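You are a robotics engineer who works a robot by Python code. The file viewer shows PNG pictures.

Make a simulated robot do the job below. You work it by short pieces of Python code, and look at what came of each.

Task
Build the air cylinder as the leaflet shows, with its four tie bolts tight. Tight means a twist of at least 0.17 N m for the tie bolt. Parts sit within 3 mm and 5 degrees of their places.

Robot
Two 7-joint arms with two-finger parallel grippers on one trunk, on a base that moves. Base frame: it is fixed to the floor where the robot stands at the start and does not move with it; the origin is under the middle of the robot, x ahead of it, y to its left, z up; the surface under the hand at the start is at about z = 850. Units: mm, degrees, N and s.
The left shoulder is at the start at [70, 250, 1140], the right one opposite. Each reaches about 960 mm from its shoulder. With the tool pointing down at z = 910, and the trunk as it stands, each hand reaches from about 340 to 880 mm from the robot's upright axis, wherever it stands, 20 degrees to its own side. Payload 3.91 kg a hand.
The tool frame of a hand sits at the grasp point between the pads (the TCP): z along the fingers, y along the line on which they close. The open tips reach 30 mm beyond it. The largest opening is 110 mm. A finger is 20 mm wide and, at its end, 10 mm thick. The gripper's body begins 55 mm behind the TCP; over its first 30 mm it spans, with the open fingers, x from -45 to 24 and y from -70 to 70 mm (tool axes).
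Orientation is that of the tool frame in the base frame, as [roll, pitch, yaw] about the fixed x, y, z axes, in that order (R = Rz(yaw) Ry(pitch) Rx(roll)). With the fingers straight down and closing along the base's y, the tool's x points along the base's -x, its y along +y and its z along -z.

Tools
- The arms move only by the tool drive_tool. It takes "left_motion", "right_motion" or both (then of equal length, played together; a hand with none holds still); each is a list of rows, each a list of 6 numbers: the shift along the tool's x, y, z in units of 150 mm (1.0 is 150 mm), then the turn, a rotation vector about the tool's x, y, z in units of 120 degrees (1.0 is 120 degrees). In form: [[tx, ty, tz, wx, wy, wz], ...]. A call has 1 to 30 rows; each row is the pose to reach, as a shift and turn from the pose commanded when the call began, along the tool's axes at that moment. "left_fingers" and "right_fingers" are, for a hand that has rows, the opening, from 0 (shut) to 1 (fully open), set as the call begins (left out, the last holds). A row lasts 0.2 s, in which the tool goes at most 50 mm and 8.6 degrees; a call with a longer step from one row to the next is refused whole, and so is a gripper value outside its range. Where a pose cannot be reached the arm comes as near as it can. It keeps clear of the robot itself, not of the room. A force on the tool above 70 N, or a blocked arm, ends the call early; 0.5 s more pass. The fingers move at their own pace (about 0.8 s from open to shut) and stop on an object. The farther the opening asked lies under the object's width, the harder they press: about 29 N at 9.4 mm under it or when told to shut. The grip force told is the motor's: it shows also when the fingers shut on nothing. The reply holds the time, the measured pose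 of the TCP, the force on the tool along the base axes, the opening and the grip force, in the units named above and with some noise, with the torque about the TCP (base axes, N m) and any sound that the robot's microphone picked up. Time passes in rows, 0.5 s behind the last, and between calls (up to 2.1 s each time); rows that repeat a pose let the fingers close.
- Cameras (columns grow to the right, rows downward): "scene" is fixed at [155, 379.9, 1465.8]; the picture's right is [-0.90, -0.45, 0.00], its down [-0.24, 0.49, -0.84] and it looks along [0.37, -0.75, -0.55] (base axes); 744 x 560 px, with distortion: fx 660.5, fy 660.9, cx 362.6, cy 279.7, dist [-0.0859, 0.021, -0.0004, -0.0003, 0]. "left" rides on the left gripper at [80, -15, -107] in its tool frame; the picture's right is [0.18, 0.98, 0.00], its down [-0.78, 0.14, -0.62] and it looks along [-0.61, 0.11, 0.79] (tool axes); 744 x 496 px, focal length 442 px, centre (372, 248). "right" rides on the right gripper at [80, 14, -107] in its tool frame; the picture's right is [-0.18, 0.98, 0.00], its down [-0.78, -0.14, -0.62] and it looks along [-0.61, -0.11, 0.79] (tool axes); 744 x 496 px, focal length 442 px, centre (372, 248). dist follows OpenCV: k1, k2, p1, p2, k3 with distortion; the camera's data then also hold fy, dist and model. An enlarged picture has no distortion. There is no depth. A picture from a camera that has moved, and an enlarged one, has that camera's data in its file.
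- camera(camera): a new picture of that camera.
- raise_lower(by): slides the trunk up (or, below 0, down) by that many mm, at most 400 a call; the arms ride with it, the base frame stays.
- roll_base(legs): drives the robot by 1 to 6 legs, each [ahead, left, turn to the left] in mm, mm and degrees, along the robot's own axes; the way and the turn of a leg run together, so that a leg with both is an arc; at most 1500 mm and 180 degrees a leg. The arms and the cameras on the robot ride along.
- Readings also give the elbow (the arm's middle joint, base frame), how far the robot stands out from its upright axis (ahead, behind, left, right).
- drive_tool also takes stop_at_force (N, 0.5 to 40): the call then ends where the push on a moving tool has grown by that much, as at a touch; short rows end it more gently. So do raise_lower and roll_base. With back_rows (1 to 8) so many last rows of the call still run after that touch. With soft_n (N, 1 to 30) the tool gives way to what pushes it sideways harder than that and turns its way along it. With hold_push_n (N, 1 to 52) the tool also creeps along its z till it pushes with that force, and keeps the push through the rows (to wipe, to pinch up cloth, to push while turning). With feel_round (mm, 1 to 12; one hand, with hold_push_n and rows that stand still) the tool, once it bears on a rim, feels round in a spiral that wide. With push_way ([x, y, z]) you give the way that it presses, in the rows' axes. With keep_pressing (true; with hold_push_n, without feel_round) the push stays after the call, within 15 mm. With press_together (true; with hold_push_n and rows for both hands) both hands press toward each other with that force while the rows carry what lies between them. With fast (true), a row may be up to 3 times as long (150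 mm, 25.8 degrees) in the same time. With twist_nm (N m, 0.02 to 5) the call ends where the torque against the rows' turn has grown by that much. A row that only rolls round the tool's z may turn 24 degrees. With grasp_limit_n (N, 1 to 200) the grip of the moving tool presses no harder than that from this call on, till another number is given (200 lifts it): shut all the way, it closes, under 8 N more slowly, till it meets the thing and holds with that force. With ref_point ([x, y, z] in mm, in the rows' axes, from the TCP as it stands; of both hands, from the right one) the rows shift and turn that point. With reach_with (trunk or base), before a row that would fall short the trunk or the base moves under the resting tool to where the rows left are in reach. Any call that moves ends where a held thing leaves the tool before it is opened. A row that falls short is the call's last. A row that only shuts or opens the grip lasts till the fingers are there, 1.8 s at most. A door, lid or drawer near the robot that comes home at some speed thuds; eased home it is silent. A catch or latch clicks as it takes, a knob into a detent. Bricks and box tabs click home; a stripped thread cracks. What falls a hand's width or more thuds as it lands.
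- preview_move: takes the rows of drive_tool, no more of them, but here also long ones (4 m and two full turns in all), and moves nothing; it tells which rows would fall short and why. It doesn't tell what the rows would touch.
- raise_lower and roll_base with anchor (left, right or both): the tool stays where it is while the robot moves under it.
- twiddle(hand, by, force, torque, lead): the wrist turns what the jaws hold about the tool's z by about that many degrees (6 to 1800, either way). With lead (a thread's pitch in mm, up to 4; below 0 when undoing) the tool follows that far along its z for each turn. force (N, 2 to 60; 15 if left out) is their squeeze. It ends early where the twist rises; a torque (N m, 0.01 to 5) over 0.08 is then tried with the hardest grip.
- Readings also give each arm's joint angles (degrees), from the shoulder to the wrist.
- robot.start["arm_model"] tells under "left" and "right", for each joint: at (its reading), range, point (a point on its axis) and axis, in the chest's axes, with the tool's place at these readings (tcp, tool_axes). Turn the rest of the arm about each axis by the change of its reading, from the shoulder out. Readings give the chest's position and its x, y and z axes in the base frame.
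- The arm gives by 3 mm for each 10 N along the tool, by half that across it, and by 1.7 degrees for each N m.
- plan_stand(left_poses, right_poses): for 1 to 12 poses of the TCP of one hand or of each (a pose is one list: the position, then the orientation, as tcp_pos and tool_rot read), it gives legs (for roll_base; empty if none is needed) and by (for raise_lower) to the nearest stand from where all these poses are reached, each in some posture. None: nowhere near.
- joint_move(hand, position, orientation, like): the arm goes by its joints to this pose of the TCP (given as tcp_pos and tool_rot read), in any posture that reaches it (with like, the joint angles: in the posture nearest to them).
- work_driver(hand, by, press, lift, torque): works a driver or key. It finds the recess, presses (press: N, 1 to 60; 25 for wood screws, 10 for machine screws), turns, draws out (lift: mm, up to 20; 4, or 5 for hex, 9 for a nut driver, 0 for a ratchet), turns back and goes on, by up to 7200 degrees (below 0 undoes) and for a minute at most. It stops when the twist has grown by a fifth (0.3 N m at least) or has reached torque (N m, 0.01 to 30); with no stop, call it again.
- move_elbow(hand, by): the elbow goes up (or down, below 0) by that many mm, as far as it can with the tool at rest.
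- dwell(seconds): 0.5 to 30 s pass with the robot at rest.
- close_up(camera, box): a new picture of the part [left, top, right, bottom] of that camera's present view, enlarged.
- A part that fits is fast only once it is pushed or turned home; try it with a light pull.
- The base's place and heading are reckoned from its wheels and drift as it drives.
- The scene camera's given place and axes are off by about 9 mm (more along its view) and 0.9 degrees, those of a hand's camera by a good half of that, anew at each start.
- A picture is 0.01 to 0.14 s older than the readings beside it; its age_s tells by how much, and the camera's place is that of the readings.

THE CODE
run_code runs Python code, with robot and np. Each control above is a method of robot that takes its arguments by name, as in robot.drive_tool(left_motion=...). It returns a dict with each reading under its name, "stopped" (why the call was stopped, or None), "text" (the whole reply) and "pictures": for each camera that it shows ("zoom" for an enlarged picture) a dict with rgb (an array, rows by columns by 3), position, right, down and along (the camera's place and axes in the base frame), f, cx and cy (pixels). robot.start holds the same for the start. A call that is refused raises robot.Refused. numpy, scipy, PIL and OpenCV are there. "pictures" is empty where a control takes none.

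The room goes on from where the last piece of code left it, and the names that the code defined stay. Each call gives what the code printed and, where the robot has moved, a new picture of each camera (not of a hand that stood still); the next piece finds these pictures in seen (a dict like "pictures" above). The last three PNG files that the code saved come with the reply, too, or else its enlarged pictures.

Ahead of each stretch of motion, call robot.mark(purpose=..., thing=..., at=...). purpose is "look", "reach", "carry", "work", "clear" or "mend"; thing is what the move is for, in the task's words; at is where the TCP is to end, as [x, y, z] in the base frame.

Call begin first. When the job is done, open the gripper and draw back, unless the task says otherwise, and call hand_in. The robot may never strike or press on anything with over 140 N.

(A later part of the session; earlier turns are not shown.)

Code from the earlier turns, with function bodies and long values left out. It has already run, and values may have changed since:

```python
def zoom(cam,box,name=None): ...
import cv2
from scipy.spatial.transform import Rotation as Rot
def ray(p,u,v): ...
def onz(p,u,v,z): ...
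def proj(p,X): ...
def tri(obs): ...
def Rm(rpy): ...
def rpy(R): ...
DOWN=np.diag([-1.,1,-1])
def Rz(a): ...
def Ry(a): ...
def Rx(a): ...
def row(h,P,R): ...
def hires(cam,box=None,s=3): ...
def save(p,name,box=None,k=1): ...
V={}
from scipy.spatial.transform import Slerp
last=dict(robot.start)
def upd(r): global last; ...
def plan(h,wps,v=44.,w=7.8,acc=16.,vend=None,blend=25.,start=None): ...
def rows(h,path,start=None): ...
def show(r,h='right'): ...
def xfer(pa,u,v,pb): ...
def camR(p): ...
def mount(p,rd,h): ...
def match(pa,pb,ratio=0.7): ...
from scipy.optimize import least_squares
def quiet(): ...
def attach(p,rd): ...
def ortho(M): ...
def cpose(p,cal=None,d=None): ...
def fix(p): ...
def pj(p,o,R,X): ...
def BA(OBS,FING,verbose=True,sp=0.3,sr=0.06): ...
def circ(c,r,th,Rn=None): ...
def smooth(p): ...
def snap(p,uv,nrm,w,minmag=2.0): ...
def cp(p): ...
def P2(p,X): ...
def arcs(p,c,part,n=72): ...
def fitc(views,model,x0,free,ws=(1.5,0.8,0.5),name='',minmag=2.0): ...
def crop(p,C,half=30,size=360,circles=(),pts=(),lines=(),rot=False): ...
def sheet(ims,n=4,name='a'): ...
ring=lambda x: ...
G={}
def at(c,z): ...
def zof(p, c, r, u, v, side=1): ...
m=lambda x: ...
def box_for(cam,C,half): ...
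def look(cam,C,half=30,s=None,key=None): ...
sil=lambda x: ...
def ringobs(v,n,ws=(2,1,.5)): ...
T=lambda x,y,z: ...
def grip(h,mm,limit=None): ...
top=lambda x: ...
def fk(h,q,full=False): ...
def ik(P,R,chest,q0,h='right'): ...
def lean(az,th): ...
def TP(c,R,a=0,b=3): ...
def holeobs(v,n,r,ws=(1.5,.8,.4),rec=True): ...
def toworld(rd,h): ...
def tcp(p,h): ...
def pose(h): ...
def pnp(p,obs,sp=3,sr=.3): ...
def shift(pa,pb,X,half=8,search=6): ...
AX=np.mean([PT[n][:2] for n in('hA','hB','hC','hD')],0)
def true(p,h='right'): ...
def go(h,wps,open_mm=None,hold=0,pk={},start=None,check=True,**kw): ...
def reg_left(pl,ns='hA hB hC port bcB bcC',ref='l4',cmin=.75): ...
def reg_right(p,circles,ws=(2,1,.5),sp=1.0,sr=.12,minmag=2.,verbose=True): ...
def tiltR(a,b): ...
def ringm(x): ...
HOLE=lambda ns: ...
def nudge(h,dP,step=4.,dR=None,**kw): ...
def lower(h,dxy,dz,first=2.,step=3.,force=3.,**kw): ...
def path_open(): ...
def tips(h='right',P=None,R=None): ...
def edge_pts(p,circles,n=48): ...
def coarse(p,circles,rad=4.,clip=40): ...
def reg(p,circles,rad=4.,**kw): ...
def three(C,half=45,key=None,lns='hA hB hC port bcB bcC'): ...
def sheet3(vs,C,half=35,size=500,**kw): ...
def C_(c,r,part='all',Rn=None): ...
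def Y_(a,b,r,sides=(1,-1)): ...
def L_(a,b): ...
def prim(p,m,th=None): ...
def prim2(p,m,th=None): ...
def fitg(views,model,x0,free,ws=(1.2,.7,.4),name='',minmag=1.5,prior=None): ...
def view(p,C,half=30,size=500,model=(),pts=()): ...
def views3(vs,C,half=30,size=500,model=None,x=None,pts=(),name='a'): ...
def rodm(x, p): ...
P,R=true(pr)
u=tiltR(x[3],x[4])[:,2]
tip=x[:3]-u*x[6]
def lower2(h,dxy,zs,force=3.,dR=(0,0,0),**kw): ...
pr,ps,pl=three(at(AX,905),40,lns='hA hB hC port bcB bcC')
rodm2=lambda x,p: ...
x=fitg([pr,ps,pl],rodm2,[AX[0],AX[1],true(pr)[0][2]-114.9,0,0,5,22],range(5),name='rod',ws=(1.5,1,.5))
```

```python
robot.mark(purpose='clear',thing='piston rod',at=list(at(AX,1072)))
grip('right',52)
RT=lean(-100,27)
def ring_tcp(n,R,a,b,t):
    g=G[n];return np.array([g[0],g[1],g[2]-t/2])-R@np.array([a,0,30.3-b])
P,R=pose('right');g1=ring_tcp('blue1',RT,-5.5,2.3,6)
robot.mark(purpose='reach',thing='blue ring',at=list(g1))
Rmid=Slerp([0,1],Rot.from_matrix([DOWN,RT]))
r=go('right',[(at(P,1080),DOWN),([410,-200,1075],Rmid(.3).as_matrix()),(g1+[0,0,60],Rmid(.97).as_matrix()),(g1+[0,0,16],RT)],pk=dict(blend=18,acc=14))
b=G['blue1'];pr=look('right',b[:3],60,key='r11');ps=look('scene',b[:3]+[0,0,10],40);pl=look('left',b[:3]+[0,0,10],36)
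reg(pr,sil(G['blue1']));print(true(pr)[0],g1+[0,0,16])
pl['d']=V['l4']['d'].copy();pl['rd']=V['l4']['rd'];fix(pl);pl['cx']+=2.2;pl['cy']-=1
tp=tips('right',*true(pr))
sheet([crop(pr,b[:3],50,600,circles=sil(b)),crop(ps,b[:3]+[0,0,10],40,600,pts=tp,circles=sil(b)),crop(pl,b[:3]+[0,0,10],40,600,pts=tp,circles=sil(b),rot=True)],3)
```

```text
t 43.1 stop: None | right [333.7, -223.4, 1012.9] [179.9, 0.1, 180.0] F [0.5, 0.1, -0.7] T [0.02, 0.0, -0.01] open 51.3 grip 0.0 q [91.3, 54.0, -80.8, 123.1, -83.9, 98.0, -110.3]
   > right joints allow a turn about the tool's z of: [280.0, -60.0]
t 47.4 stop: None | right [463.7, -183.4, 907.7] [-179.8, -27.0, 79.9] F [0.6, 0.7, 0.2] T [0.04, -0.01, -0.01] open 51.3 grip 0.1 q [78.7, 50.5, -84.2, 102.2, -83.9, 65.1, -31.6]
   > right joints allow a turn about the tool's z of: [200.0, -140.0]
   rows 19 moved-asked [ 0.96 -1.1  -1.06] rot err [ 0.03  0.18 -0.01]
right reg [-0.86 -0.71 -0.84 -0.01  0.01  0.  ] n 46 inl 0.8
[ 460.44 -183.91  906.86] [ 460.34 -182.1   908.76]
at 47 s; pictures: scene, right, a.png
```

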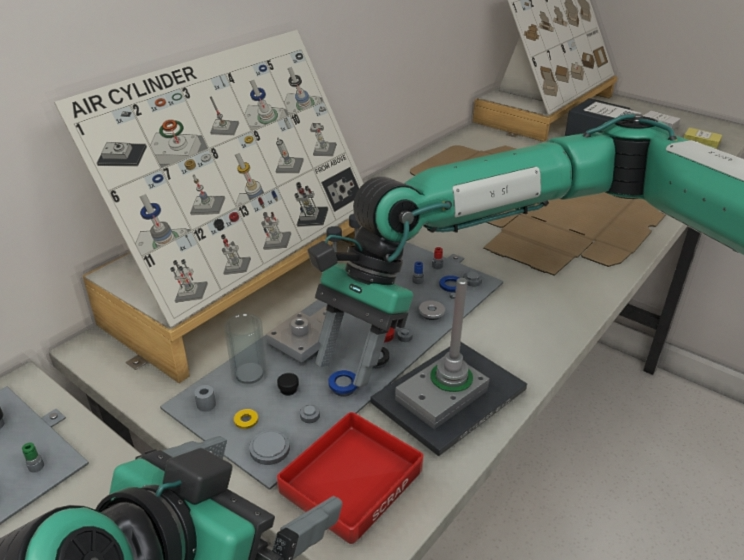

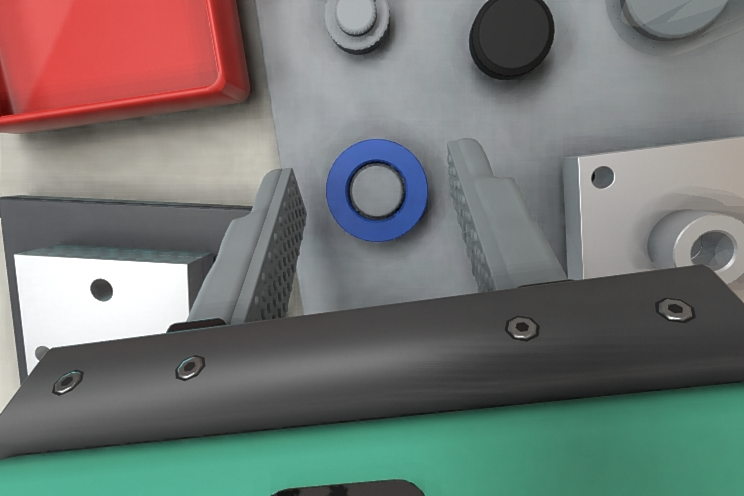

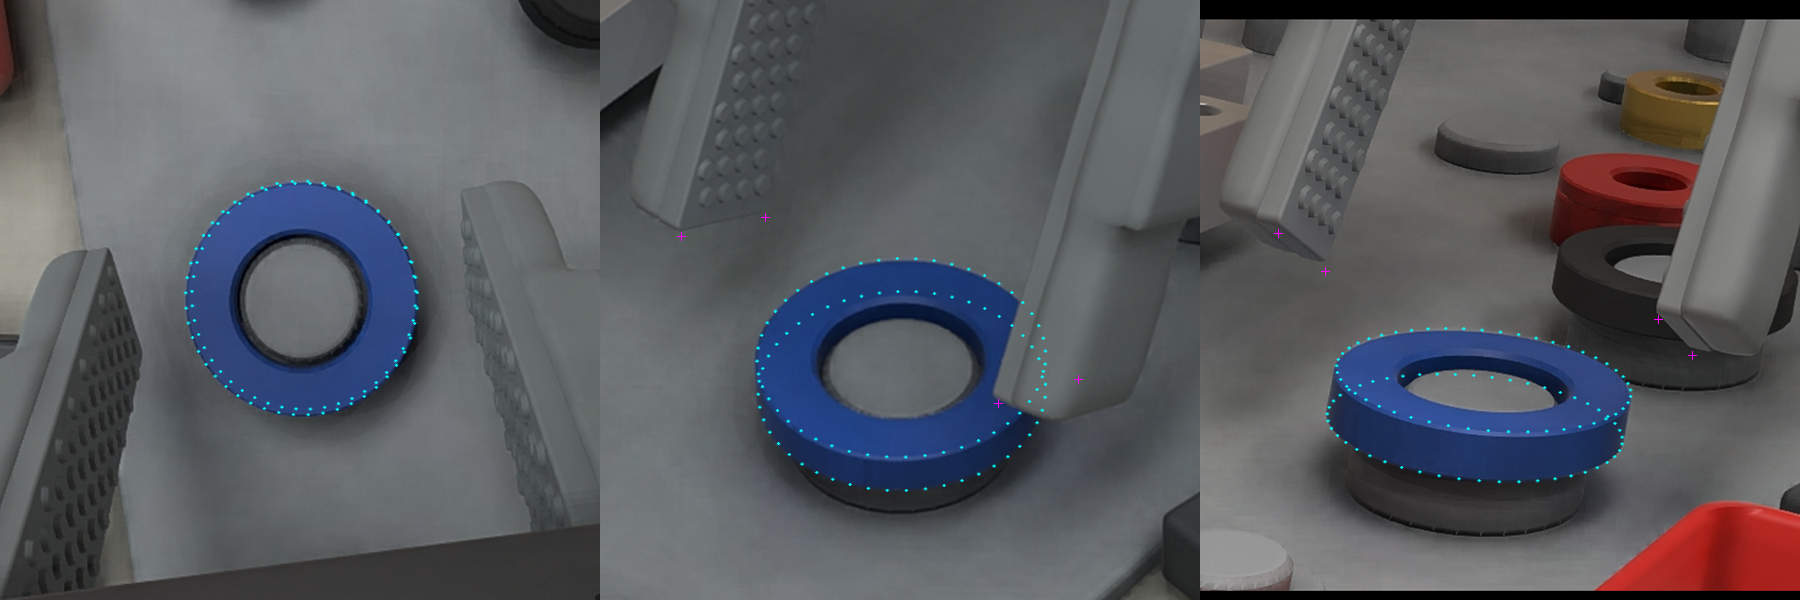

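```python
def fingm(P,R):
    w=last['right_opening']/2+1
    def m(x,p):
        T=lambda a,b,c:P+x[:3]+R@np.array([a,b,c]);o=[]
        for sy in(-1,1):
            if (p['position']-T(0,sy*w,30))@R[:,1]*sy<0: o.append(L_(T(-8.5,sy*w,30.3),T(8.5,sy*w,30.3)))
            else: o.append(L_(T(9.7,sy*w,29),T(9.7,sy*w,10)))
        return o
    return m
P,R=true(pr);fm=fingm(P,R)
x=fitg([ps,pl],fm,[0,0,1.2],[2],name='tips',ws=(.8,.5),minmag=1)
views3((ps,pl),b[:3]+[0,0,10],40,500,fm,x)
G['blue1'][3]=19.5;G['blue2'][3]=19.5
st_=(P+[0,0,x[2]],R);print(st_[0],g1)
```

```text
tips [0.   0.   1.09]  scene 22/30 left 24/29
[ 460.44 -183.91  907.95] [ 460.34 -182.1   892.76]
at 47 s; pictures: a.png
```

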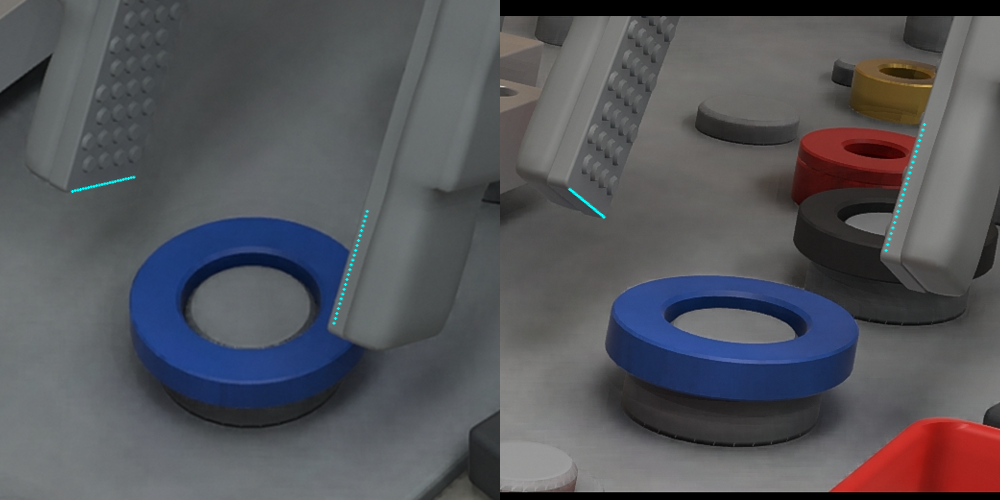

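```python
r=go('right',[(g1,st_[1])],start=st_,pk=dict(acc=7))
r=grip('right',0,18)
def look_l(C,half):
    pl=look('left',C,half);pl['d']=V['l4']['d'].copy();pl['rd']=V['l4']['rd'];fix(pl);pl['cx']+=2.2*pl['f']/2650;pl['cy']-=pl['f']/2650;return pl
pr=look('right',b[:3],40);ps=look('scene',b[:3],35);pl=look_l(b[:3],35)
x=fitc([ps,pl],ringm,list(b)+[0,0],[0,1,2,6,7],name='ring')
reg(pr,ringm(x));P,R=true(pr);print(P,'mid in tool',R.T@(x[:3]-[0,0,3]-P))
views3((pr,ps,pl),b[:3],32,500,pts=tips('right',P,R))
```

```text
t 48.4 stop: None | right [463.4, -181.2, 893.4] [-179.8, -27.0, 79.9] F [0.2, 0.1, 0.4] T [-0.01, 0.01, 0.02] open 51.3 grip 0.0 q [77.4, 50.0, -84.6, 101.8, -84.9, 63.9, -31.8]
   > right joints allow a turn about the tool's z of: [200.0, -140.0]
   rows 3 moved-asked [-0.21  0.39  0.89] rot err [-0. -0.  0.]
t 49.4 stop: None | right [463.2, -181.0, 894.5] [-179.9, -27.2, 79.9] F [0.3, 0.5, 0.0] T [0.0, -0.02, -0.02] open 38.7 grip 16.1 q [77.3, 50.2, -84.6, 101.8, -84.9, 63.7, -32.0]
   > right joints allow a turn about the tool's z of: [200.0, -140.0]
ring [ 461.52 -174.36  868.63   19.5    10.71    6.03    1.12    0.01] n 123 inl 0.9
right reg [-0.66 -0.97 -1.11 -0.01  0.01  0.  ] n 45 inl 0.84
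[ 460.14 -181.77  893.39] mid in tool [-5.98  0.11 28.13]
at 49 s; pictures: scene, right, a.png
```

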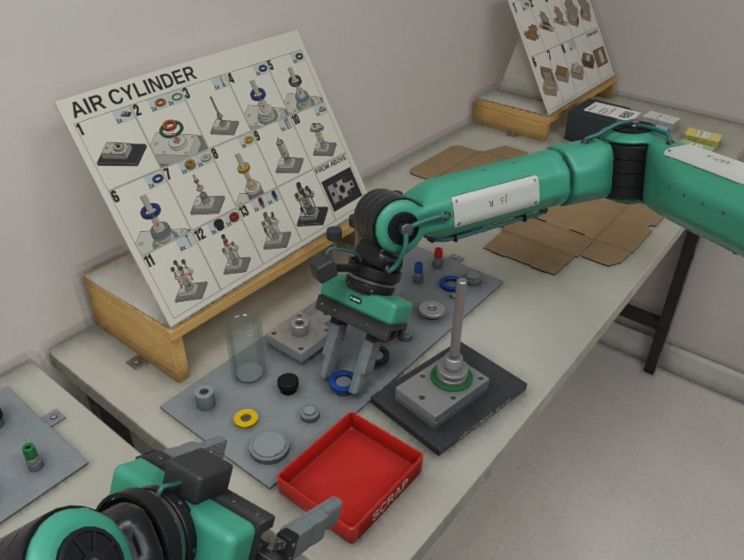

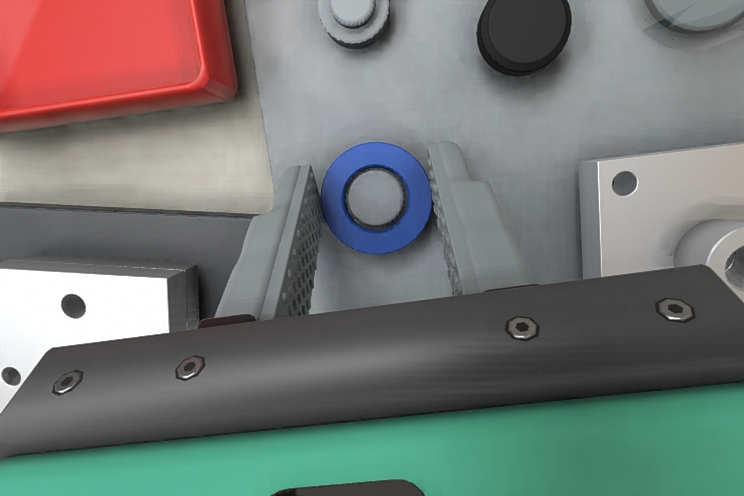

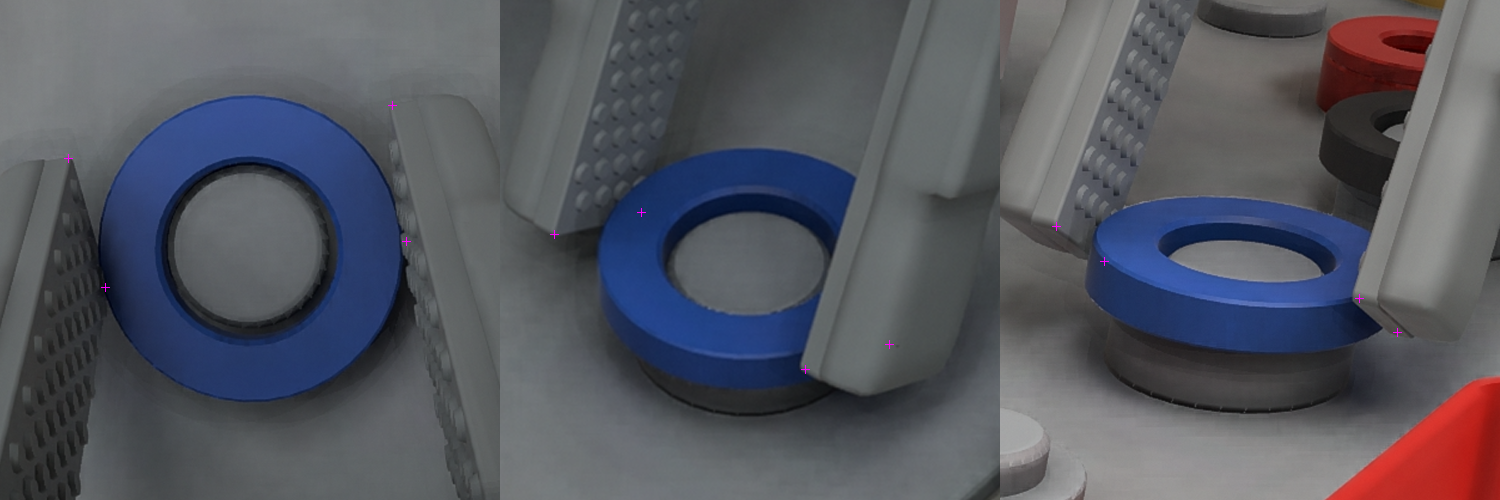

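```python
heldm=R.T@(x[:3]-[0,0,3]-P);st_=(P,R)
def tcp_for(c,R=None,hm=None):
    R=RT if R is None else R;return np.array(c,float)-R@(heldm if hm is None else hm)
robot.mark(purpose='carry',thing='blue ring',at=list(tcp_for(at(AX,906.2))))
r=go('right',[(P+[0,0,40],RT),(tcp_for([400,-199,1064]),RT),(tcp_for(at(AX,1064)),RT),(tcp_for(at(AX,1042)),RT)],start=st_,pk=dict(blend=18,acc=12))
C=at(AX,1035)
pr=look('right',C,45,key='r12');ps=look('scene',C,40);pl=look_l(C,40)
views3((pr,ps,pl),C,36,500)
```

```text
t 51.9 stop: None | right [334.6, -233.7, 1067.8] [-179.9, -27.2, 80.0] F [-0.5, 0.2, 0.8] T [-0.03, 0.02, 0.01] open 38.7 grip 16.5 q [91.5, 67.4, -75.1, 123.5, -70.1, 78.0, -22.5]
   > right joints allow a turn about the tool's z of: [200.0, -150.0]
   rows 11 moved-asked [-0.31 -1.79 -3.09] rot err [0.2  0.06 0.05]
at 52 s; pictures: scene, right, a.png
```

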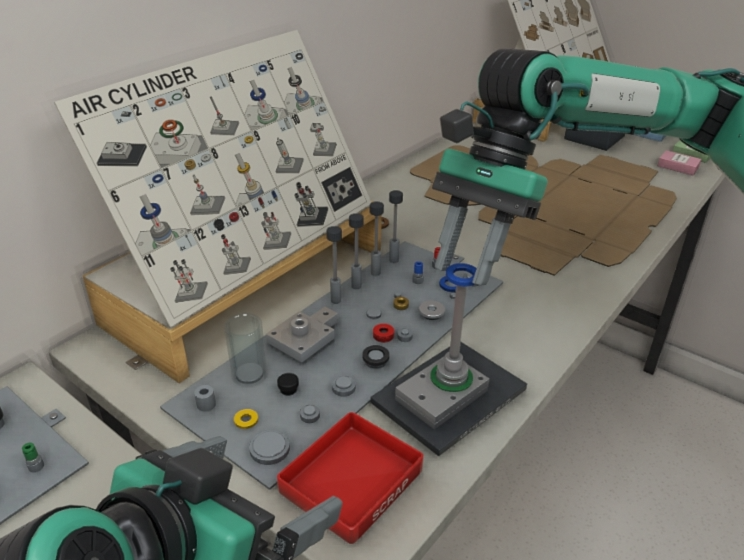

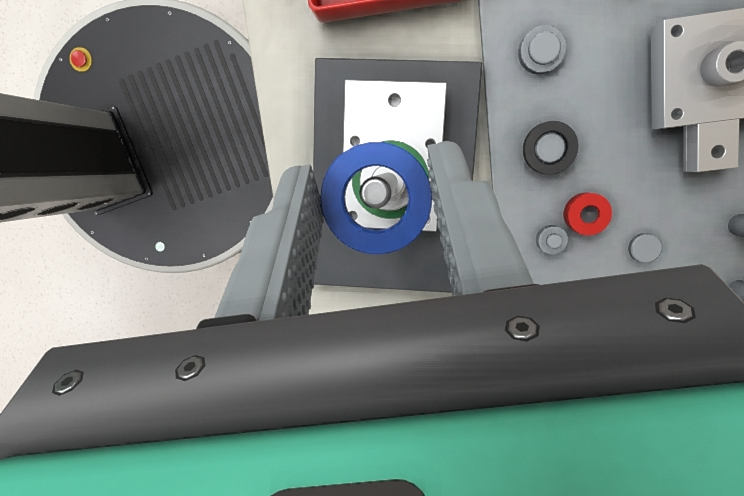

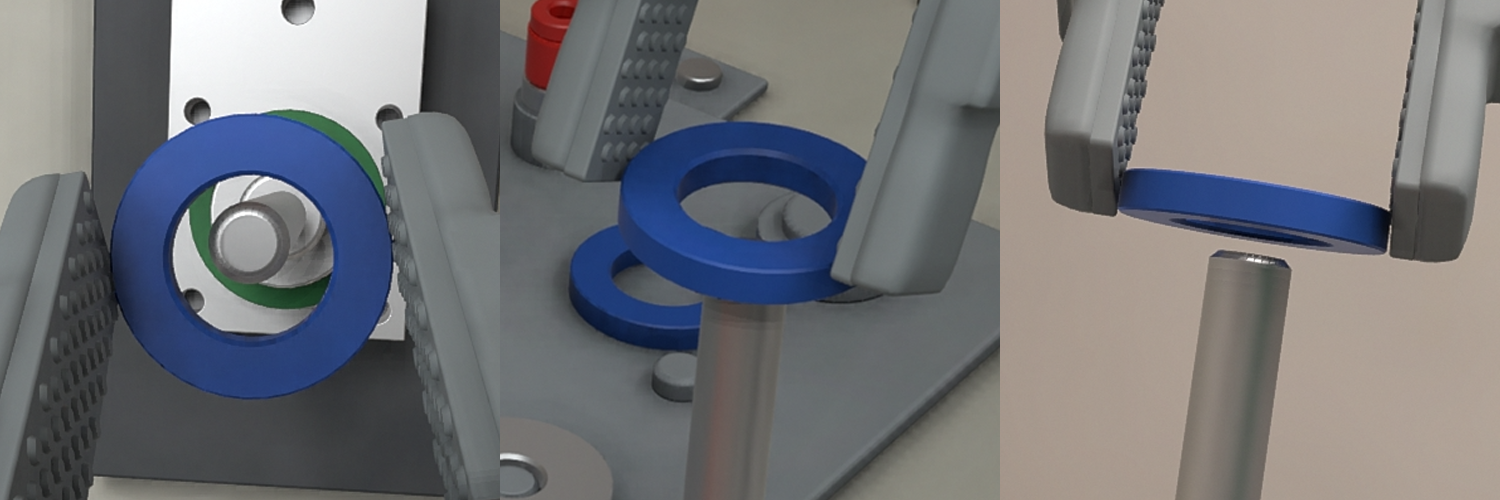

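```python
def ring2(x,p):
    Rn=tiltR(x[6],x[7]);u=Rn[:,2];c=x[:3];b=c-u*x[5];up=p['position'][2]>c[2]
    if p['cam']=='right': return [C_(c-u*.3,x[3],'all',Rn)]
    return [C_(c-u*.2,x[3],'far' if up else 'near',Rn),C_(b+u*.2,x[3],'near' if up else 'far',Rn),Y_(b+u,c-u,x[3])]
def rodtopm(x,p):
    c=x[:3];u=c-at(AX,885);u=u/np.linalg.norm(u)
    if p['cam']=='right': return [C_(c-u*1.1,6,'all')]
    m=[Y_(c-u*(3 if p['cam']=='left' else 18),c-u*33,6)]
    if p['cam']=='left': m.append(C_(c,4.9,'near'))
    return m
def coarse_g(p,model,rad=4.,clip=40):
    A=[prim2(p,m) for m in model];X=np.concatenate([a[0] for a in A]);uv=np.concatenate([a[1] for a in A]);N=np.concatenate([a[2] for a in A])
    ppm=p['f']/((X.mean(0)-p['position'])@p['along']);sm=smooth(p)
    g=np.arange(-rad,rad+.01,.2)*ppm;D=np.stack(np.meshgrid(g,g),-1).reshape(-1,2);h=max(1.5,.2*ppm)
    f=lambda q:cv2.remap(sm,q[...,0].astype(np.float32),q[...,1].astype(np.float32),cv2.INTER_LINEAR,borderMode=cv2.BORDER_REPLICATE)
    q=uv[None]+D[:,None];sc=np.minimum(np.linalg.norm(f(q+h*N)-f(q-h*N),axis=2),clip).mean(1);b=D[sc.argmax()]/ppm
    return b[0]*p['right']+b[1]*p['down']
def find(views,model,x0,free,rad=3.,name='',**kw):
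    x=np.array(x0,float);A=np.eye(3)*.02;b=np.zeros(3)
    for p in views:
        s=coarse_g(p,model(x,p),rad);v=x[:3]-p['position'];v/=np.linalg.norm(v);M=np.eye(3)-np.outer(v,v);A+=M;b+=M@s
    d=np.linalg.solve(A,b)
    for i in range(3):
        if i in free: x[i]+=d[i]
    return fitg(views,model,x,free,name=name,**kw)
reg(pr,HOLE('port hA hB'));P,R=true(pr);print(P)
xr=find([pr,ps,pl],ring2,list(P+R@heldm+[0,0,3])+[19.5,11.3,6,0,0],[0,1,2,3,5,6,7],name='ring')
xt=find([pr,ps,pl],rodtopm,list(at(AX,1032.8)),[0,1,2],name='rod top')
print('ring-rod',xr[:3]-xt,'rod-axis',xt[:2]-AX,'held',R.T@(xr[:3]-[0,0,3]-P))
views3((pr,ps,pl),C,30,400,lambda x,p:ring2(xr,p)+rodtopm(xt,p),xr)
```

```text
right reg [-0.17 -0.96  0.7  -0.03  0.    0.  ] n 130 inl 0.92
[ 332.03 -234.46 1068.5 ]
ring [ 333.34 -227.26 1043.5    19.62   11.3     5.93    0.57   -0.47]  right 56/60 scene 61/65 left 83/91
rod top [ 333.   -225.31 1034.17]  right 58/60 scene 11/32 left 50/59
ring-rod [ 0.34 -1.95  9.32] rod-axis [-0.25  0.06] held [-6.28  0.09 28.25]
at 52 s; pictures: a.png
```

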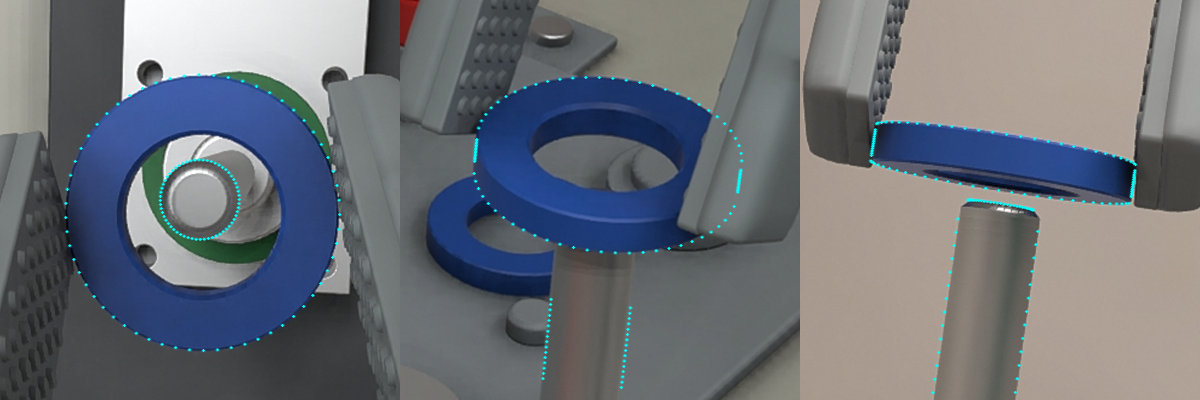

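```python
dP=np.array([AX[0]-xr[0],AX[1]-xr[1],933-xr[2]]);P,R=pose('right')
r=go('right',[(P+dP,R)],pk=dict(v=14,acc=5))
C=at(AX,925)
pr,ps,pl=three(C,42,'13')
reg(pr,HOLE('port hA hB'));P,R=true(pr);print(P)
xr=find([pr,ps,pl],ring2,list(P+R@heldm+[0,0,3])+[19.6,11.3,6,0,0],[0,1,2,6,7],name='ring',rad=2)
print('off',xr[:2]-AX,'held',R.T@(xr[:3]-[0,0,3]-P))
views3((pr,ps,pl),C,36,500,ring2,xr)
```

```text
t 54.5 stop: None | right [335.8, -231.7, 959.3] [-180.0, -27.2, 80.0] F [-0.6, -0.4, -0.8] T [-0.01, 0.01, -0.01] open 38.7 grip 16.7 q [83.6, 68.6, -83.6, 125.4, -80.4, 66.8, -25.4]
   > right joints allow a turn about the tool's z of: [200.0, -140.0]
   rows 11 moved-asked [1.29 0.11 2.  ] rot err [-0.02 -0.09 -0.05]
left reg 1 [ 3.34 -1.38] [0. 0.]
right reg [-0.47 -0.17 -0.05 -0.    0.01 -0.04] n 83 inl 0.9
[ 332.93 -231.67  959.25]
ring [ 334.32 -224.45  934.63   19.6    11.3     6.      0.31   -0.31]  right 48/55 scene 54/61 left 76/87
off [1.07 0.92] held [-6.08  0.11 27.93]
at 55 s; pictures: scene, right, a.png
```

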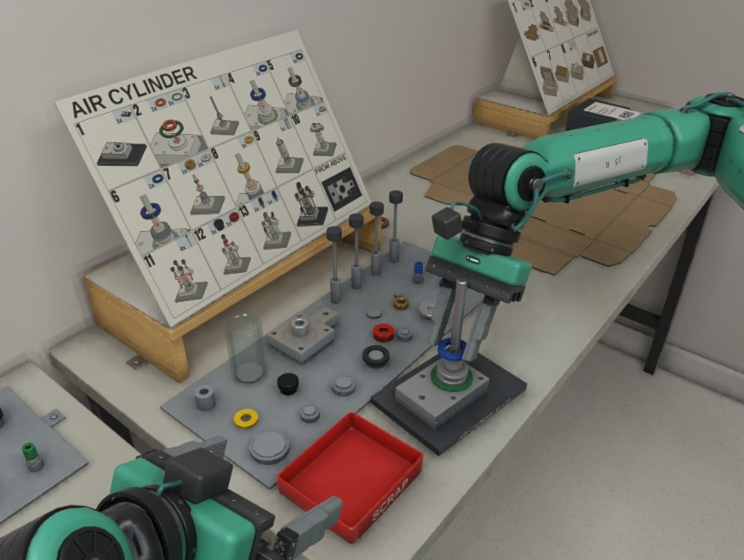

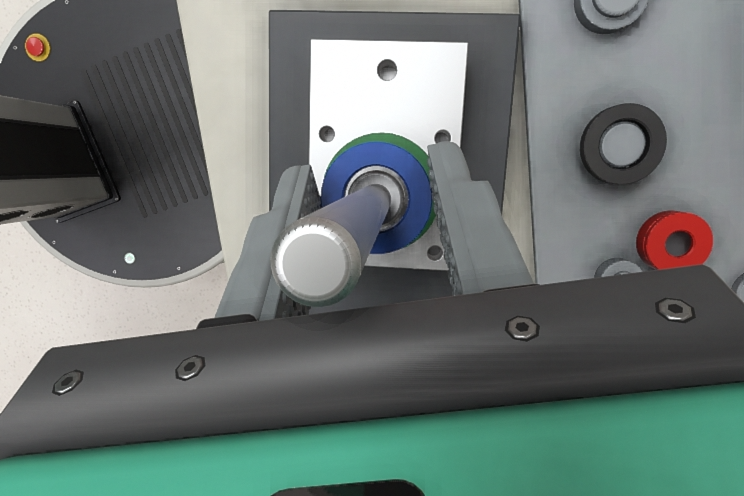

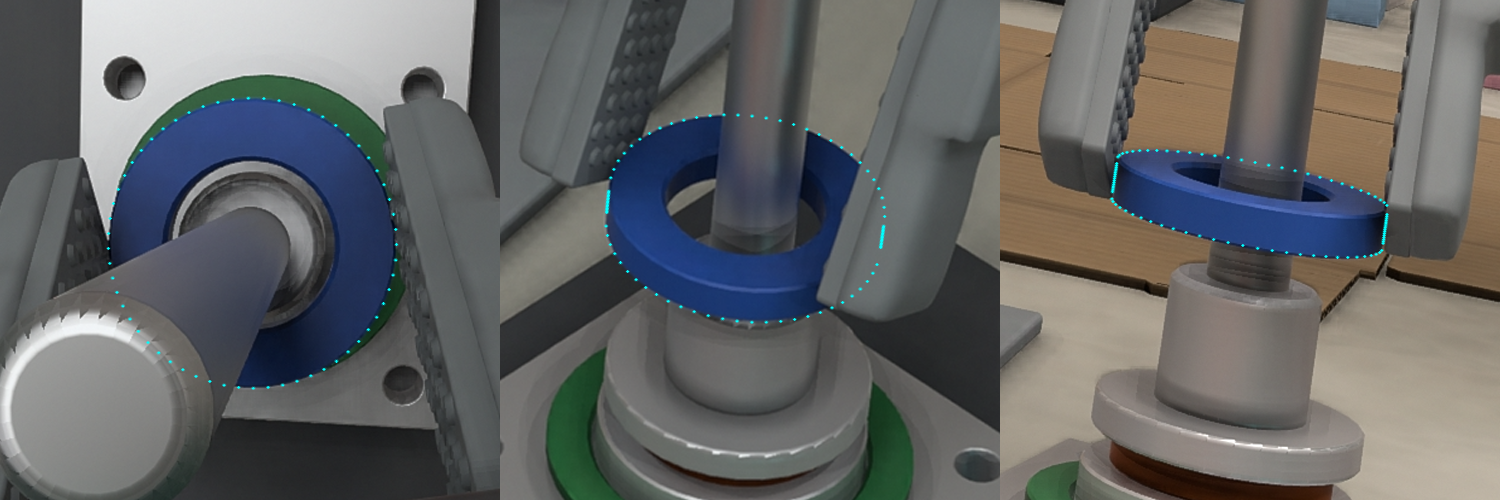

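```python
r=lower2('right',(AX-xr[:2])*0.9,[2.5,5,7,9,11.5,15,19,22,24.6],force=3)
C=at(AX,910)
pr,ps,pl=three(C,42)
reg(pr,HOLE('port hA hB'));P,R=true(pr);print(P)
xr=find([pr,ps,pl],ring2,list(P+R@heldm+[0,0,3])+[19.6,11.3,6,0,0],[0,1,2,6,7],name='ring',rad=1.5)
print('off',xr[:2]-AX)
views3((pr,ps,pl),C,32,450)
```

```text
t 56.7 stop: None | right [334.3, -232.2, 933.4] [-180.0, -27.2, 80.0] F [0.4, 0.6, 0.3] T [0.03, -0.02, 0.02] open 38.7 grip 16.3 q [80.9, 68.7, -84.8, 125.4, -83.1, 64.4, -26.1]
   > right joints allow a turn about the tool's z of: [200.0, -140.0]
   moved [ -1.5  -0.5 -25.9] asked [-0.96 -0.83] -24.6
left reg 5 [ 2.34 -1.71] [0.53 0.3 ]
right reg [ 0.11 -0.07  0.57  0.   -0.   -0.02] n 94 inl 0.93
[ 332.01 -232.07  933.97]
ring [ 333.31 -224.83  909.42   19.6    11.3     6.     -0.05   -0.59]  right 44/47 scene 41/58 left 70/80
off [0.06 0.54]
at 57 s; pictures: scene, right, a.png
```

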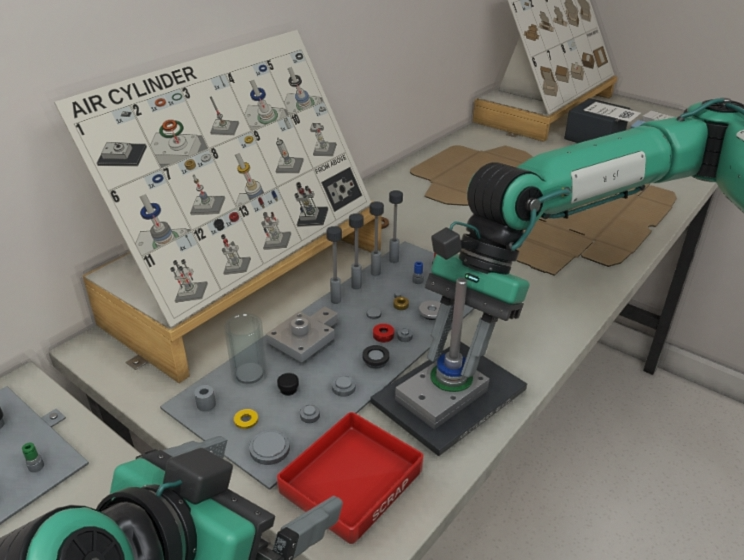

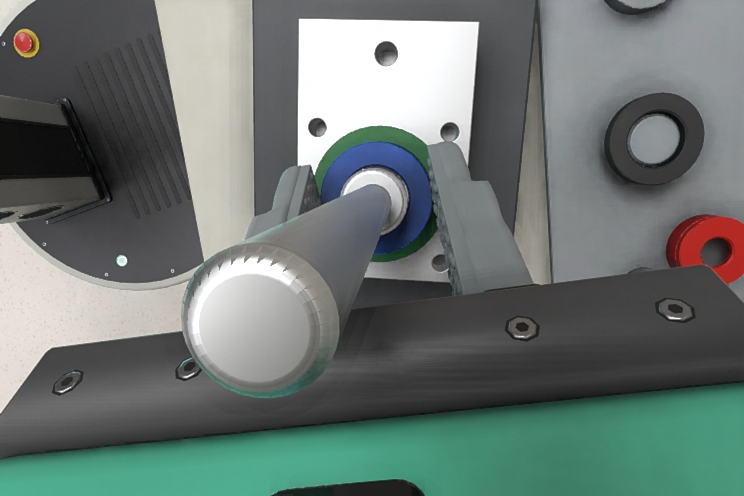

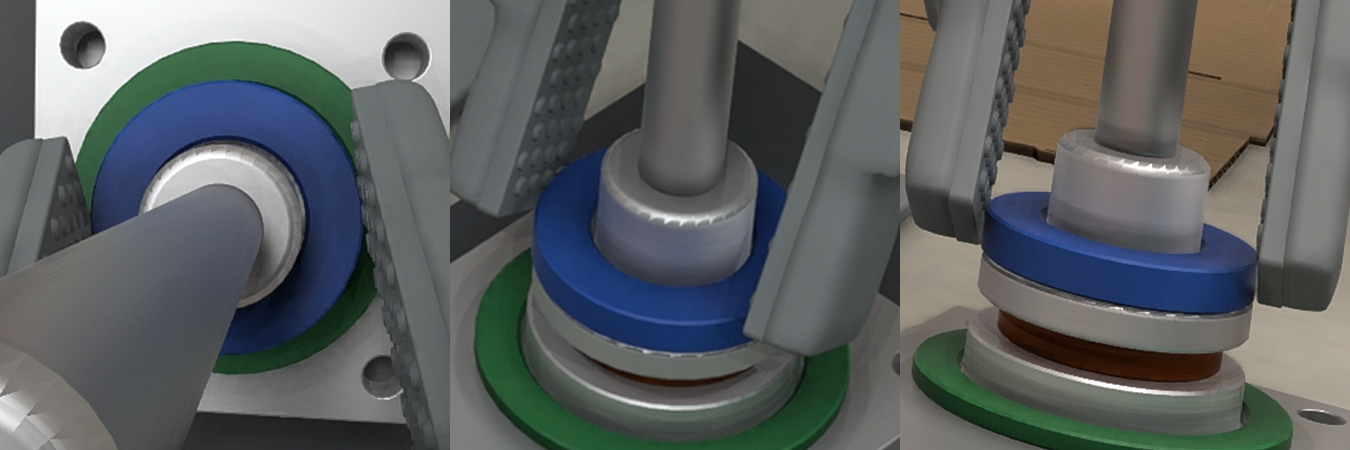

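```python
def back(az,d,up=0): return np.array([d*np.cos(np.radians(az)),d*np.sin(np.radians(az)),up])
P,R=true(pr)
robot.mark(purpose='clear',thing='blue ring',at=list(P+back(-100,48,12)))
grip('right',51)
b=G['black'];b[5]=6;g1=ring_tcp('black',RT,-5.5,2.3,6)
robot.mark(purpose='reach',thing='black ring',at=list(g1))
r=go('right',[(P+back(-100,50,12),RT),(P+back(-100,50,12)+[70,-5,-3],RT),(g1+[0,0,36],RT),(g1+[0,0,16],RT)],start=(P,R),pk=dict(blend=16,acc=12))
def pregrasp(n,key=None):
    b=G[n];C=b[:3]+[0,0,10]
    pr=look('right',b[:3],45,key=key);ps=look('scene',C,42);pl=look_l(C,38)
    xb=find([ps,pl] if n!='yellow' else [ps],ring2,list(b)+[0,0],[0,1,2] if n!='yellow' else [0,1],rad=1.5,name=n)
    print('ring moved',xb[:3]-b[:3])
    return pr,ps,pl,xb
def handfit(pr,ps,pl,xb,vs=None):
    reg(pr,[(xb[:3]-[0,0,.3],xb[3],'all')],sp=2)
    P,R=true(pr);fm=fingm(P,R);vs=vs or [ps,pl]
    best=max(np.arange(-2.5,2.6,.25),key=lambda z:sum(score(p,fm(np.array([0,0,z]),p)) for p in vs))
    x=fitg(vs,fm,[0,0,best],[2],name='tips',ws=(.5,.4),minmag=1)
    v=(xb[:3]-pr['position']);P=P+v/v[2]*x[2]
    views3((pr,ps,pl),xb[:3]+[0,0,8],40,450,ring2,xb,pts=tips('right',P,R));print('hand',P);return P,R
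def score(p,model,clip=25):
    A=[prim2(p,m) for m in model];uv=np.concatenate([a[1] for a in A]);N=np.concatenate([a[2] for a in A]);sm=smooth(p)
    f=lambda q:cv2.remap(sm,q[None,:,0].astype(np.float32),q[None,:,1].astype(np.float32),cv2.INTER_LINEAR,borderMode=cv2.BORDER_REPLICATE)[0]
    return np.minimum(np.linalg.norm(f(uv+1.5*N)-f(uv-1.5*N),axis=1),clip).mean()
pr,ps,pl,xb=pregrasp('black');st_=handfit(pr,ps,pl,xb)
```

```text
t 57.3 stop: None | right [334.1, -231.8, 933.2] [180.0, -27.0, 79.9] F [0.4, 0.4, -0.8] T [0.01, -0.02, -0.02] open 51.2 grip 0.1 q [80.9, 68.6, -84.8, 125.5, -83.4, 64.5, -25.8]
   > right joints allow a turn about the tool's z of: [200.0, -140.0]
t 59.3 stop: None | right [448.9, -248.5, 908.5] [180.0, -26.7, 80.1] F [-0.4, 0.8, 0.6] T [-0.01, 0.02, 0.02] open 51.2 grip 0.1 q [78.0, 58.4, -83.6, 103.7, -80.7, 66.1, -38.8]
   > right joints allow a turn about the tool's z of: [210.0, -130.0]
   rows 9 moved-asked [ 0.44 -0.32  1.53] rot err [-0.1   0.02  0.18]
black [ 447.41 -240.32  868.39   18.45   10.48    6.      0.      0.  ]  scene 71/84 left 85/88
ring moved [-0.31  0.44  1.1 ]
right reg [-0.14  0.32 -0.78  0.   -0.    0.  ] n 48 inl 0.96
tips [0.   0.   0.15]  scene 34/48 left 42/48
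hand [ 446.37 -247.97  907.87]
at 59 s; pictures: scene, right, a.png
```

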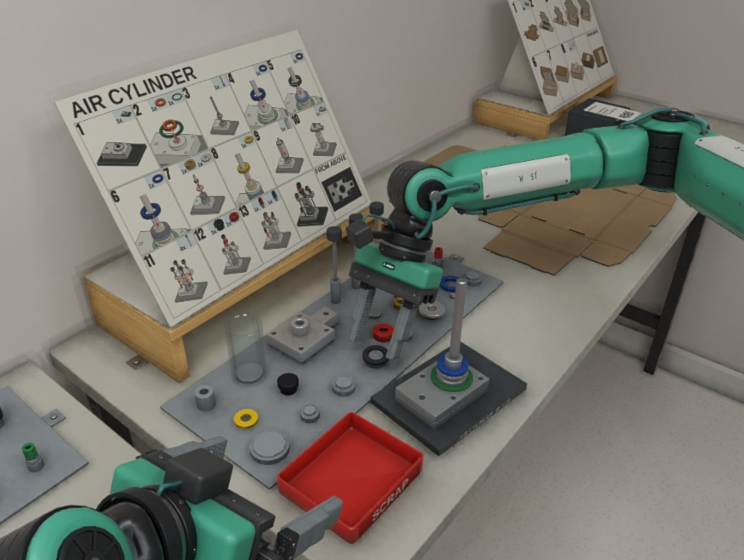

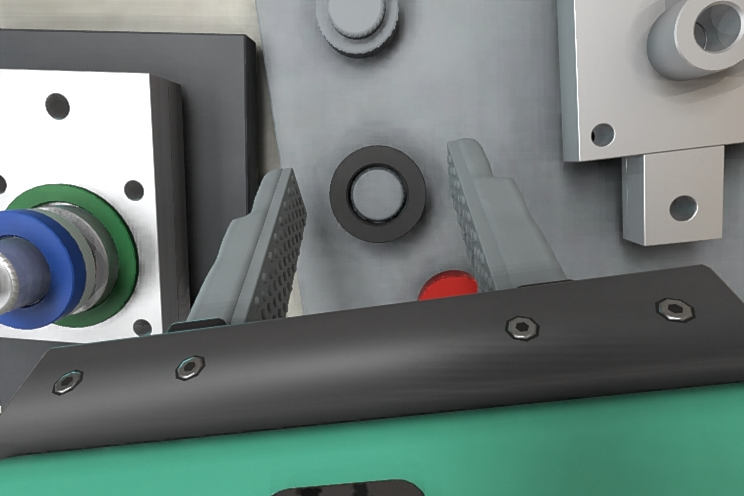

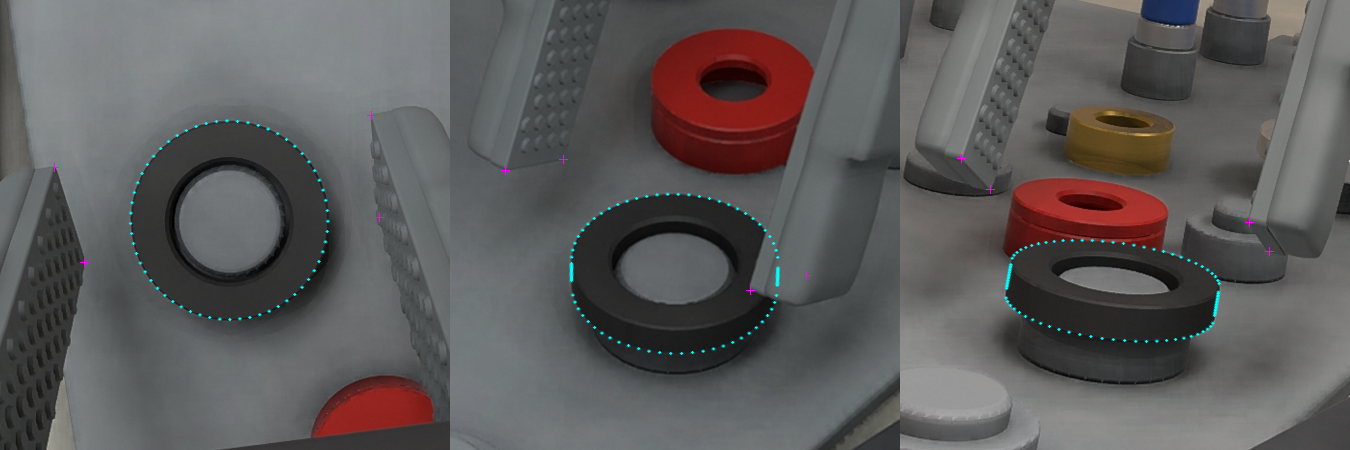

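```python
def pick(n,xb,st_,a,b_,limit=18,vs=None):
    global heldm
    g1=np.array(xb[:3])-[0,0,xb[5]/2]-st_[1]@np.array([a,0,30.3-b_])
    go('right',[(g1,st_[1])],start=st_,pk=dict(acc=7))
    return closecheck(xb,limit)
def closecheck(xb,limit=18,use='sl'):
    global heldm
    grip('right',0,limit)
    pr=look('right',xb[:3],36);ps=look('scene',xb[:3],35);pl=look_l(xb[:3],35)
    x=find([ps,pl] if use=='sl' else [ps],ring2,xb,[0,1,2,6,7] if use=='sl' else [0,1],name='ring',rad=1.5)
    P,R=handfit(pr,ps,pl,x,None if use=='sl' else [ps]);heldm=R.T@(x[:3]-[0,0,x[5]/2]-P);print('mid in tool',heldm)
    return x,(P,R)
x,st_=pick('black',xb,st_,-5.8,2.1)
```

```text
t 60.2 stop: None | right [448.9, -248.1, 894.2] [-180.0, -26.8, 80.0] F [-0.3, 0.3, -0.1] T [0.02, -0.02, -0.03] open 51.2 grip 0.1 q [76.7, 58.2, -84.0, 103.3, -81.5, 64.9, -39.2]
   > right joints allow a turn about the tool's z of: [210.0, -130.0]
   rows 3 moved-asked [0.25 0.13 0.38] rot err [ 0.1  -0.02 -0.1 ]
t 61.2 stop: None | right [448.9, -247.6, 894.1] [-179.7, -26.7, 80.0] F [-0.8, 0.7, -0.3] T [0.02, 0.02, 0.01] open 36.3 grip 16.5 q [76.7, 58.2, -83.9, 103.3, -81.4, 65.0, -39.2]
   > right joints allow a turn about the tool's z of: [210.0, -130.0]
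ring [ 447.14 -239.85  868.44   18.45   10.48    6.      0.35    0.06]  scene 52/70 left 75/81
right reg [-0.66 -0.41 -0.86  0.   -0.    0.  ] n 48 inl 0.96
tips [0.   0.   0.53]  scene 16/41 left 32/44
hand [ 445.89 -247.78  893.77]
mid in tool [-5.56 -0.   28.92]
at 61 s; pictures: scene, right, a.png
```

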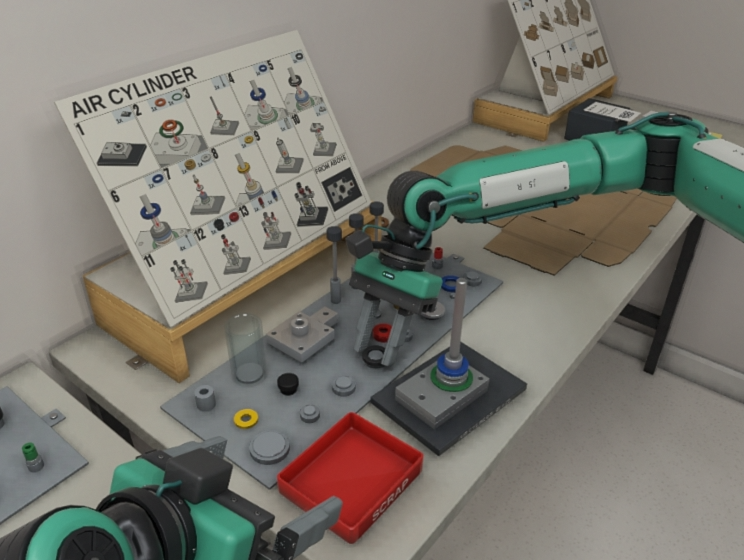

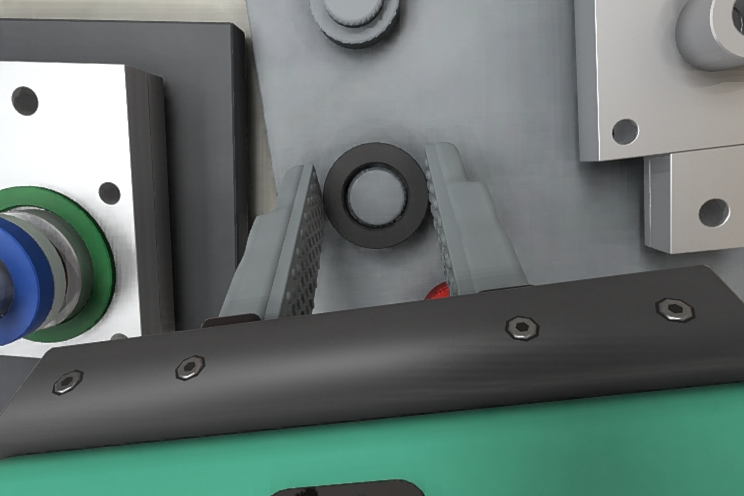

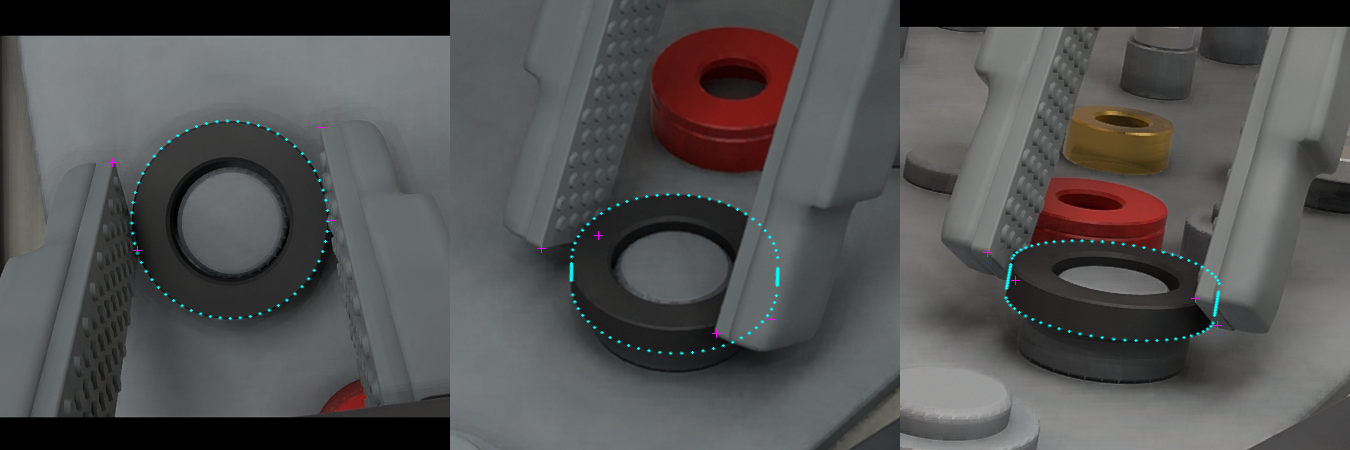

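```python
def over_rod(st_,x,thing,zseat,ztop=1043.,via=None):
    P,R=st_;c=x[:3]-[0,0,x[5]/2];d=(c[:2]-AX)/np.linalg.norm(c[:2]-AX)
    robot.mark(purpose='carry',thing=thing,at=list(tcp_for(at(AX,zseat))))
    w=[(P+[0,0,45],RT)]+(via or [])+[(tcp_for(at(AX+d*62,1066)),RT),(tcp_for(at(AX,1066)),RT),(tcp_for(at(AX,ztop)),RT)]
    go('right',w,start=st_,pk=dict(blend=18,acc=12))
    return meas_top(x)
def meas_top(x):
    C=at(AX,1035);pr=look('right',C,45);ps=look('scene',C,40);pl=look_l(C,40)
    reg(pr,HOLE('port hA hB'));P,R=true(pr)
    xr=find([pr,ps,pl],ring2,list(P+R@heldm+[0,0,x[5]/2])+list(x[3:6])+[0,0],[0,1,2,6,7],name='ring')
    xt=find([pr,ps,pl],rodtopm,list(at(AX,1034)),[0,1,2],name='rod top')
    print('ring-rod',xr[:3]-xt,'rod-axis',xt[:2]-AX,'held',R.T@(xr[:3]-[0,0,x[5]/2]-P))
    views3((pr,ps,pl),C,30,400,lambda x,p:ring2(xr,p)+rodtopm(xt,p),xr);return xr,xt
def meas_low(x,z,half=32):
    C=at(AX,z);pr,ps,pl=three(C,42)
    reg(pr,HOLE('port hA hB'));P,R=true(pr)
    xr=find([pr,ps,pl],ring2,list(P+R@heldm+[0,0,x[5]/2])+list(x[3:6])+[0,0],[0,1,2,6,7],name='ring',rad=1.6)
    print('off',xr[:2]-AX,'held',R.T@(xr[:3]-[0,0,x[5]/2]-P))
    views3((pr,ps,pl),C,half,450,ring2,xr);return xr,(P,R)
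def reg_left(pl,ns='hA hB hC port bcB bcC',ref='l4',cmin=.75):
    pl['d']=V[ref]['d'].copy();pl['rd']=V[ref]['rd'];fix(pl);pl['cx']+=2.3*pl['f']/2650;pl['cy']-=1.2*pl['f']/2650
xr,xt=over_rod(st_,x,'black ring',912.3)
if np.linalg.norm(xr[:2]-xt[:2])<3.5 and np.abs(xr[6:]).max()<3:
    P,R=pose('right');go('right',[(P+[AX[0]-xr[0],AX[1]-xr[1],932-xr[2]],R)],pk=dict(v=16,acc=6))
    xr,st_=meas_low(x,925)
```

```text
t 63.8 stop: None | right [334.0, -234.2, 1070.9] [179.8, -27.0, 80.1] F [-0.5, -0.4, 0.0] T [-0.06, -0.01, 0.0] open 36.3 grip 15.8 q [92.1, 67.2, -74.8, 123.5, -69.9, 78.4, -22.2]
   > right joints allow a turn about the tool's z of: [200.0, -150.0]
   rows 11 moved-asked [-0.84 -0.97 -0.72] rot err [-0.03 -0.18  0.01]
right reg [-0.  0. -0.  0. -0. -0.] n 127 inl 0.87
ring [ 333.21 -226.22 1045.25   18.45   10.48    6.      0.61   -0.5 ]  right 39/59 scene 63/66 left 82/85
rod top [ 333.36 -225.21 1033.99]  right 59/60 scene 15/32 left 59/59
ring-rod [-0.15 -1.   11.26] rod-axis [0.11 0.15] held [-5.93  0.15 29.14]
t 66.1 stop: None | right [334.8, -232.8, 956.8] [179.6, -27.1, 80.0] F [0.5, 0.6, 0.5] T [0.03, -0.01, -0.01] open 36.3 grip 16.4 q [81.4, 68.8, -82.0, 125.7, -81.7, 66.8, -25.4]
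   > right joints allow a turn about the tool's z of: [200.0, -140.0]
   rows 10 moved-asked [ 0.76  0.55 -0.85] rot err [ 0.07 -0.19 -0.19]
right reg [-0.77 -0.24 -0.25 -0.01  0.01  0.03] n 95 inl 0.97
ring [ 333.47 -224.62  931.41   18.45   10.48    6.     -0.05   -0.36]  right 35/54 scene 45/61 left 74/84
off [0.22 0.74] held [-5.33  0.2  28.89]
at 66 s; pictures: scene, right, a.png
```

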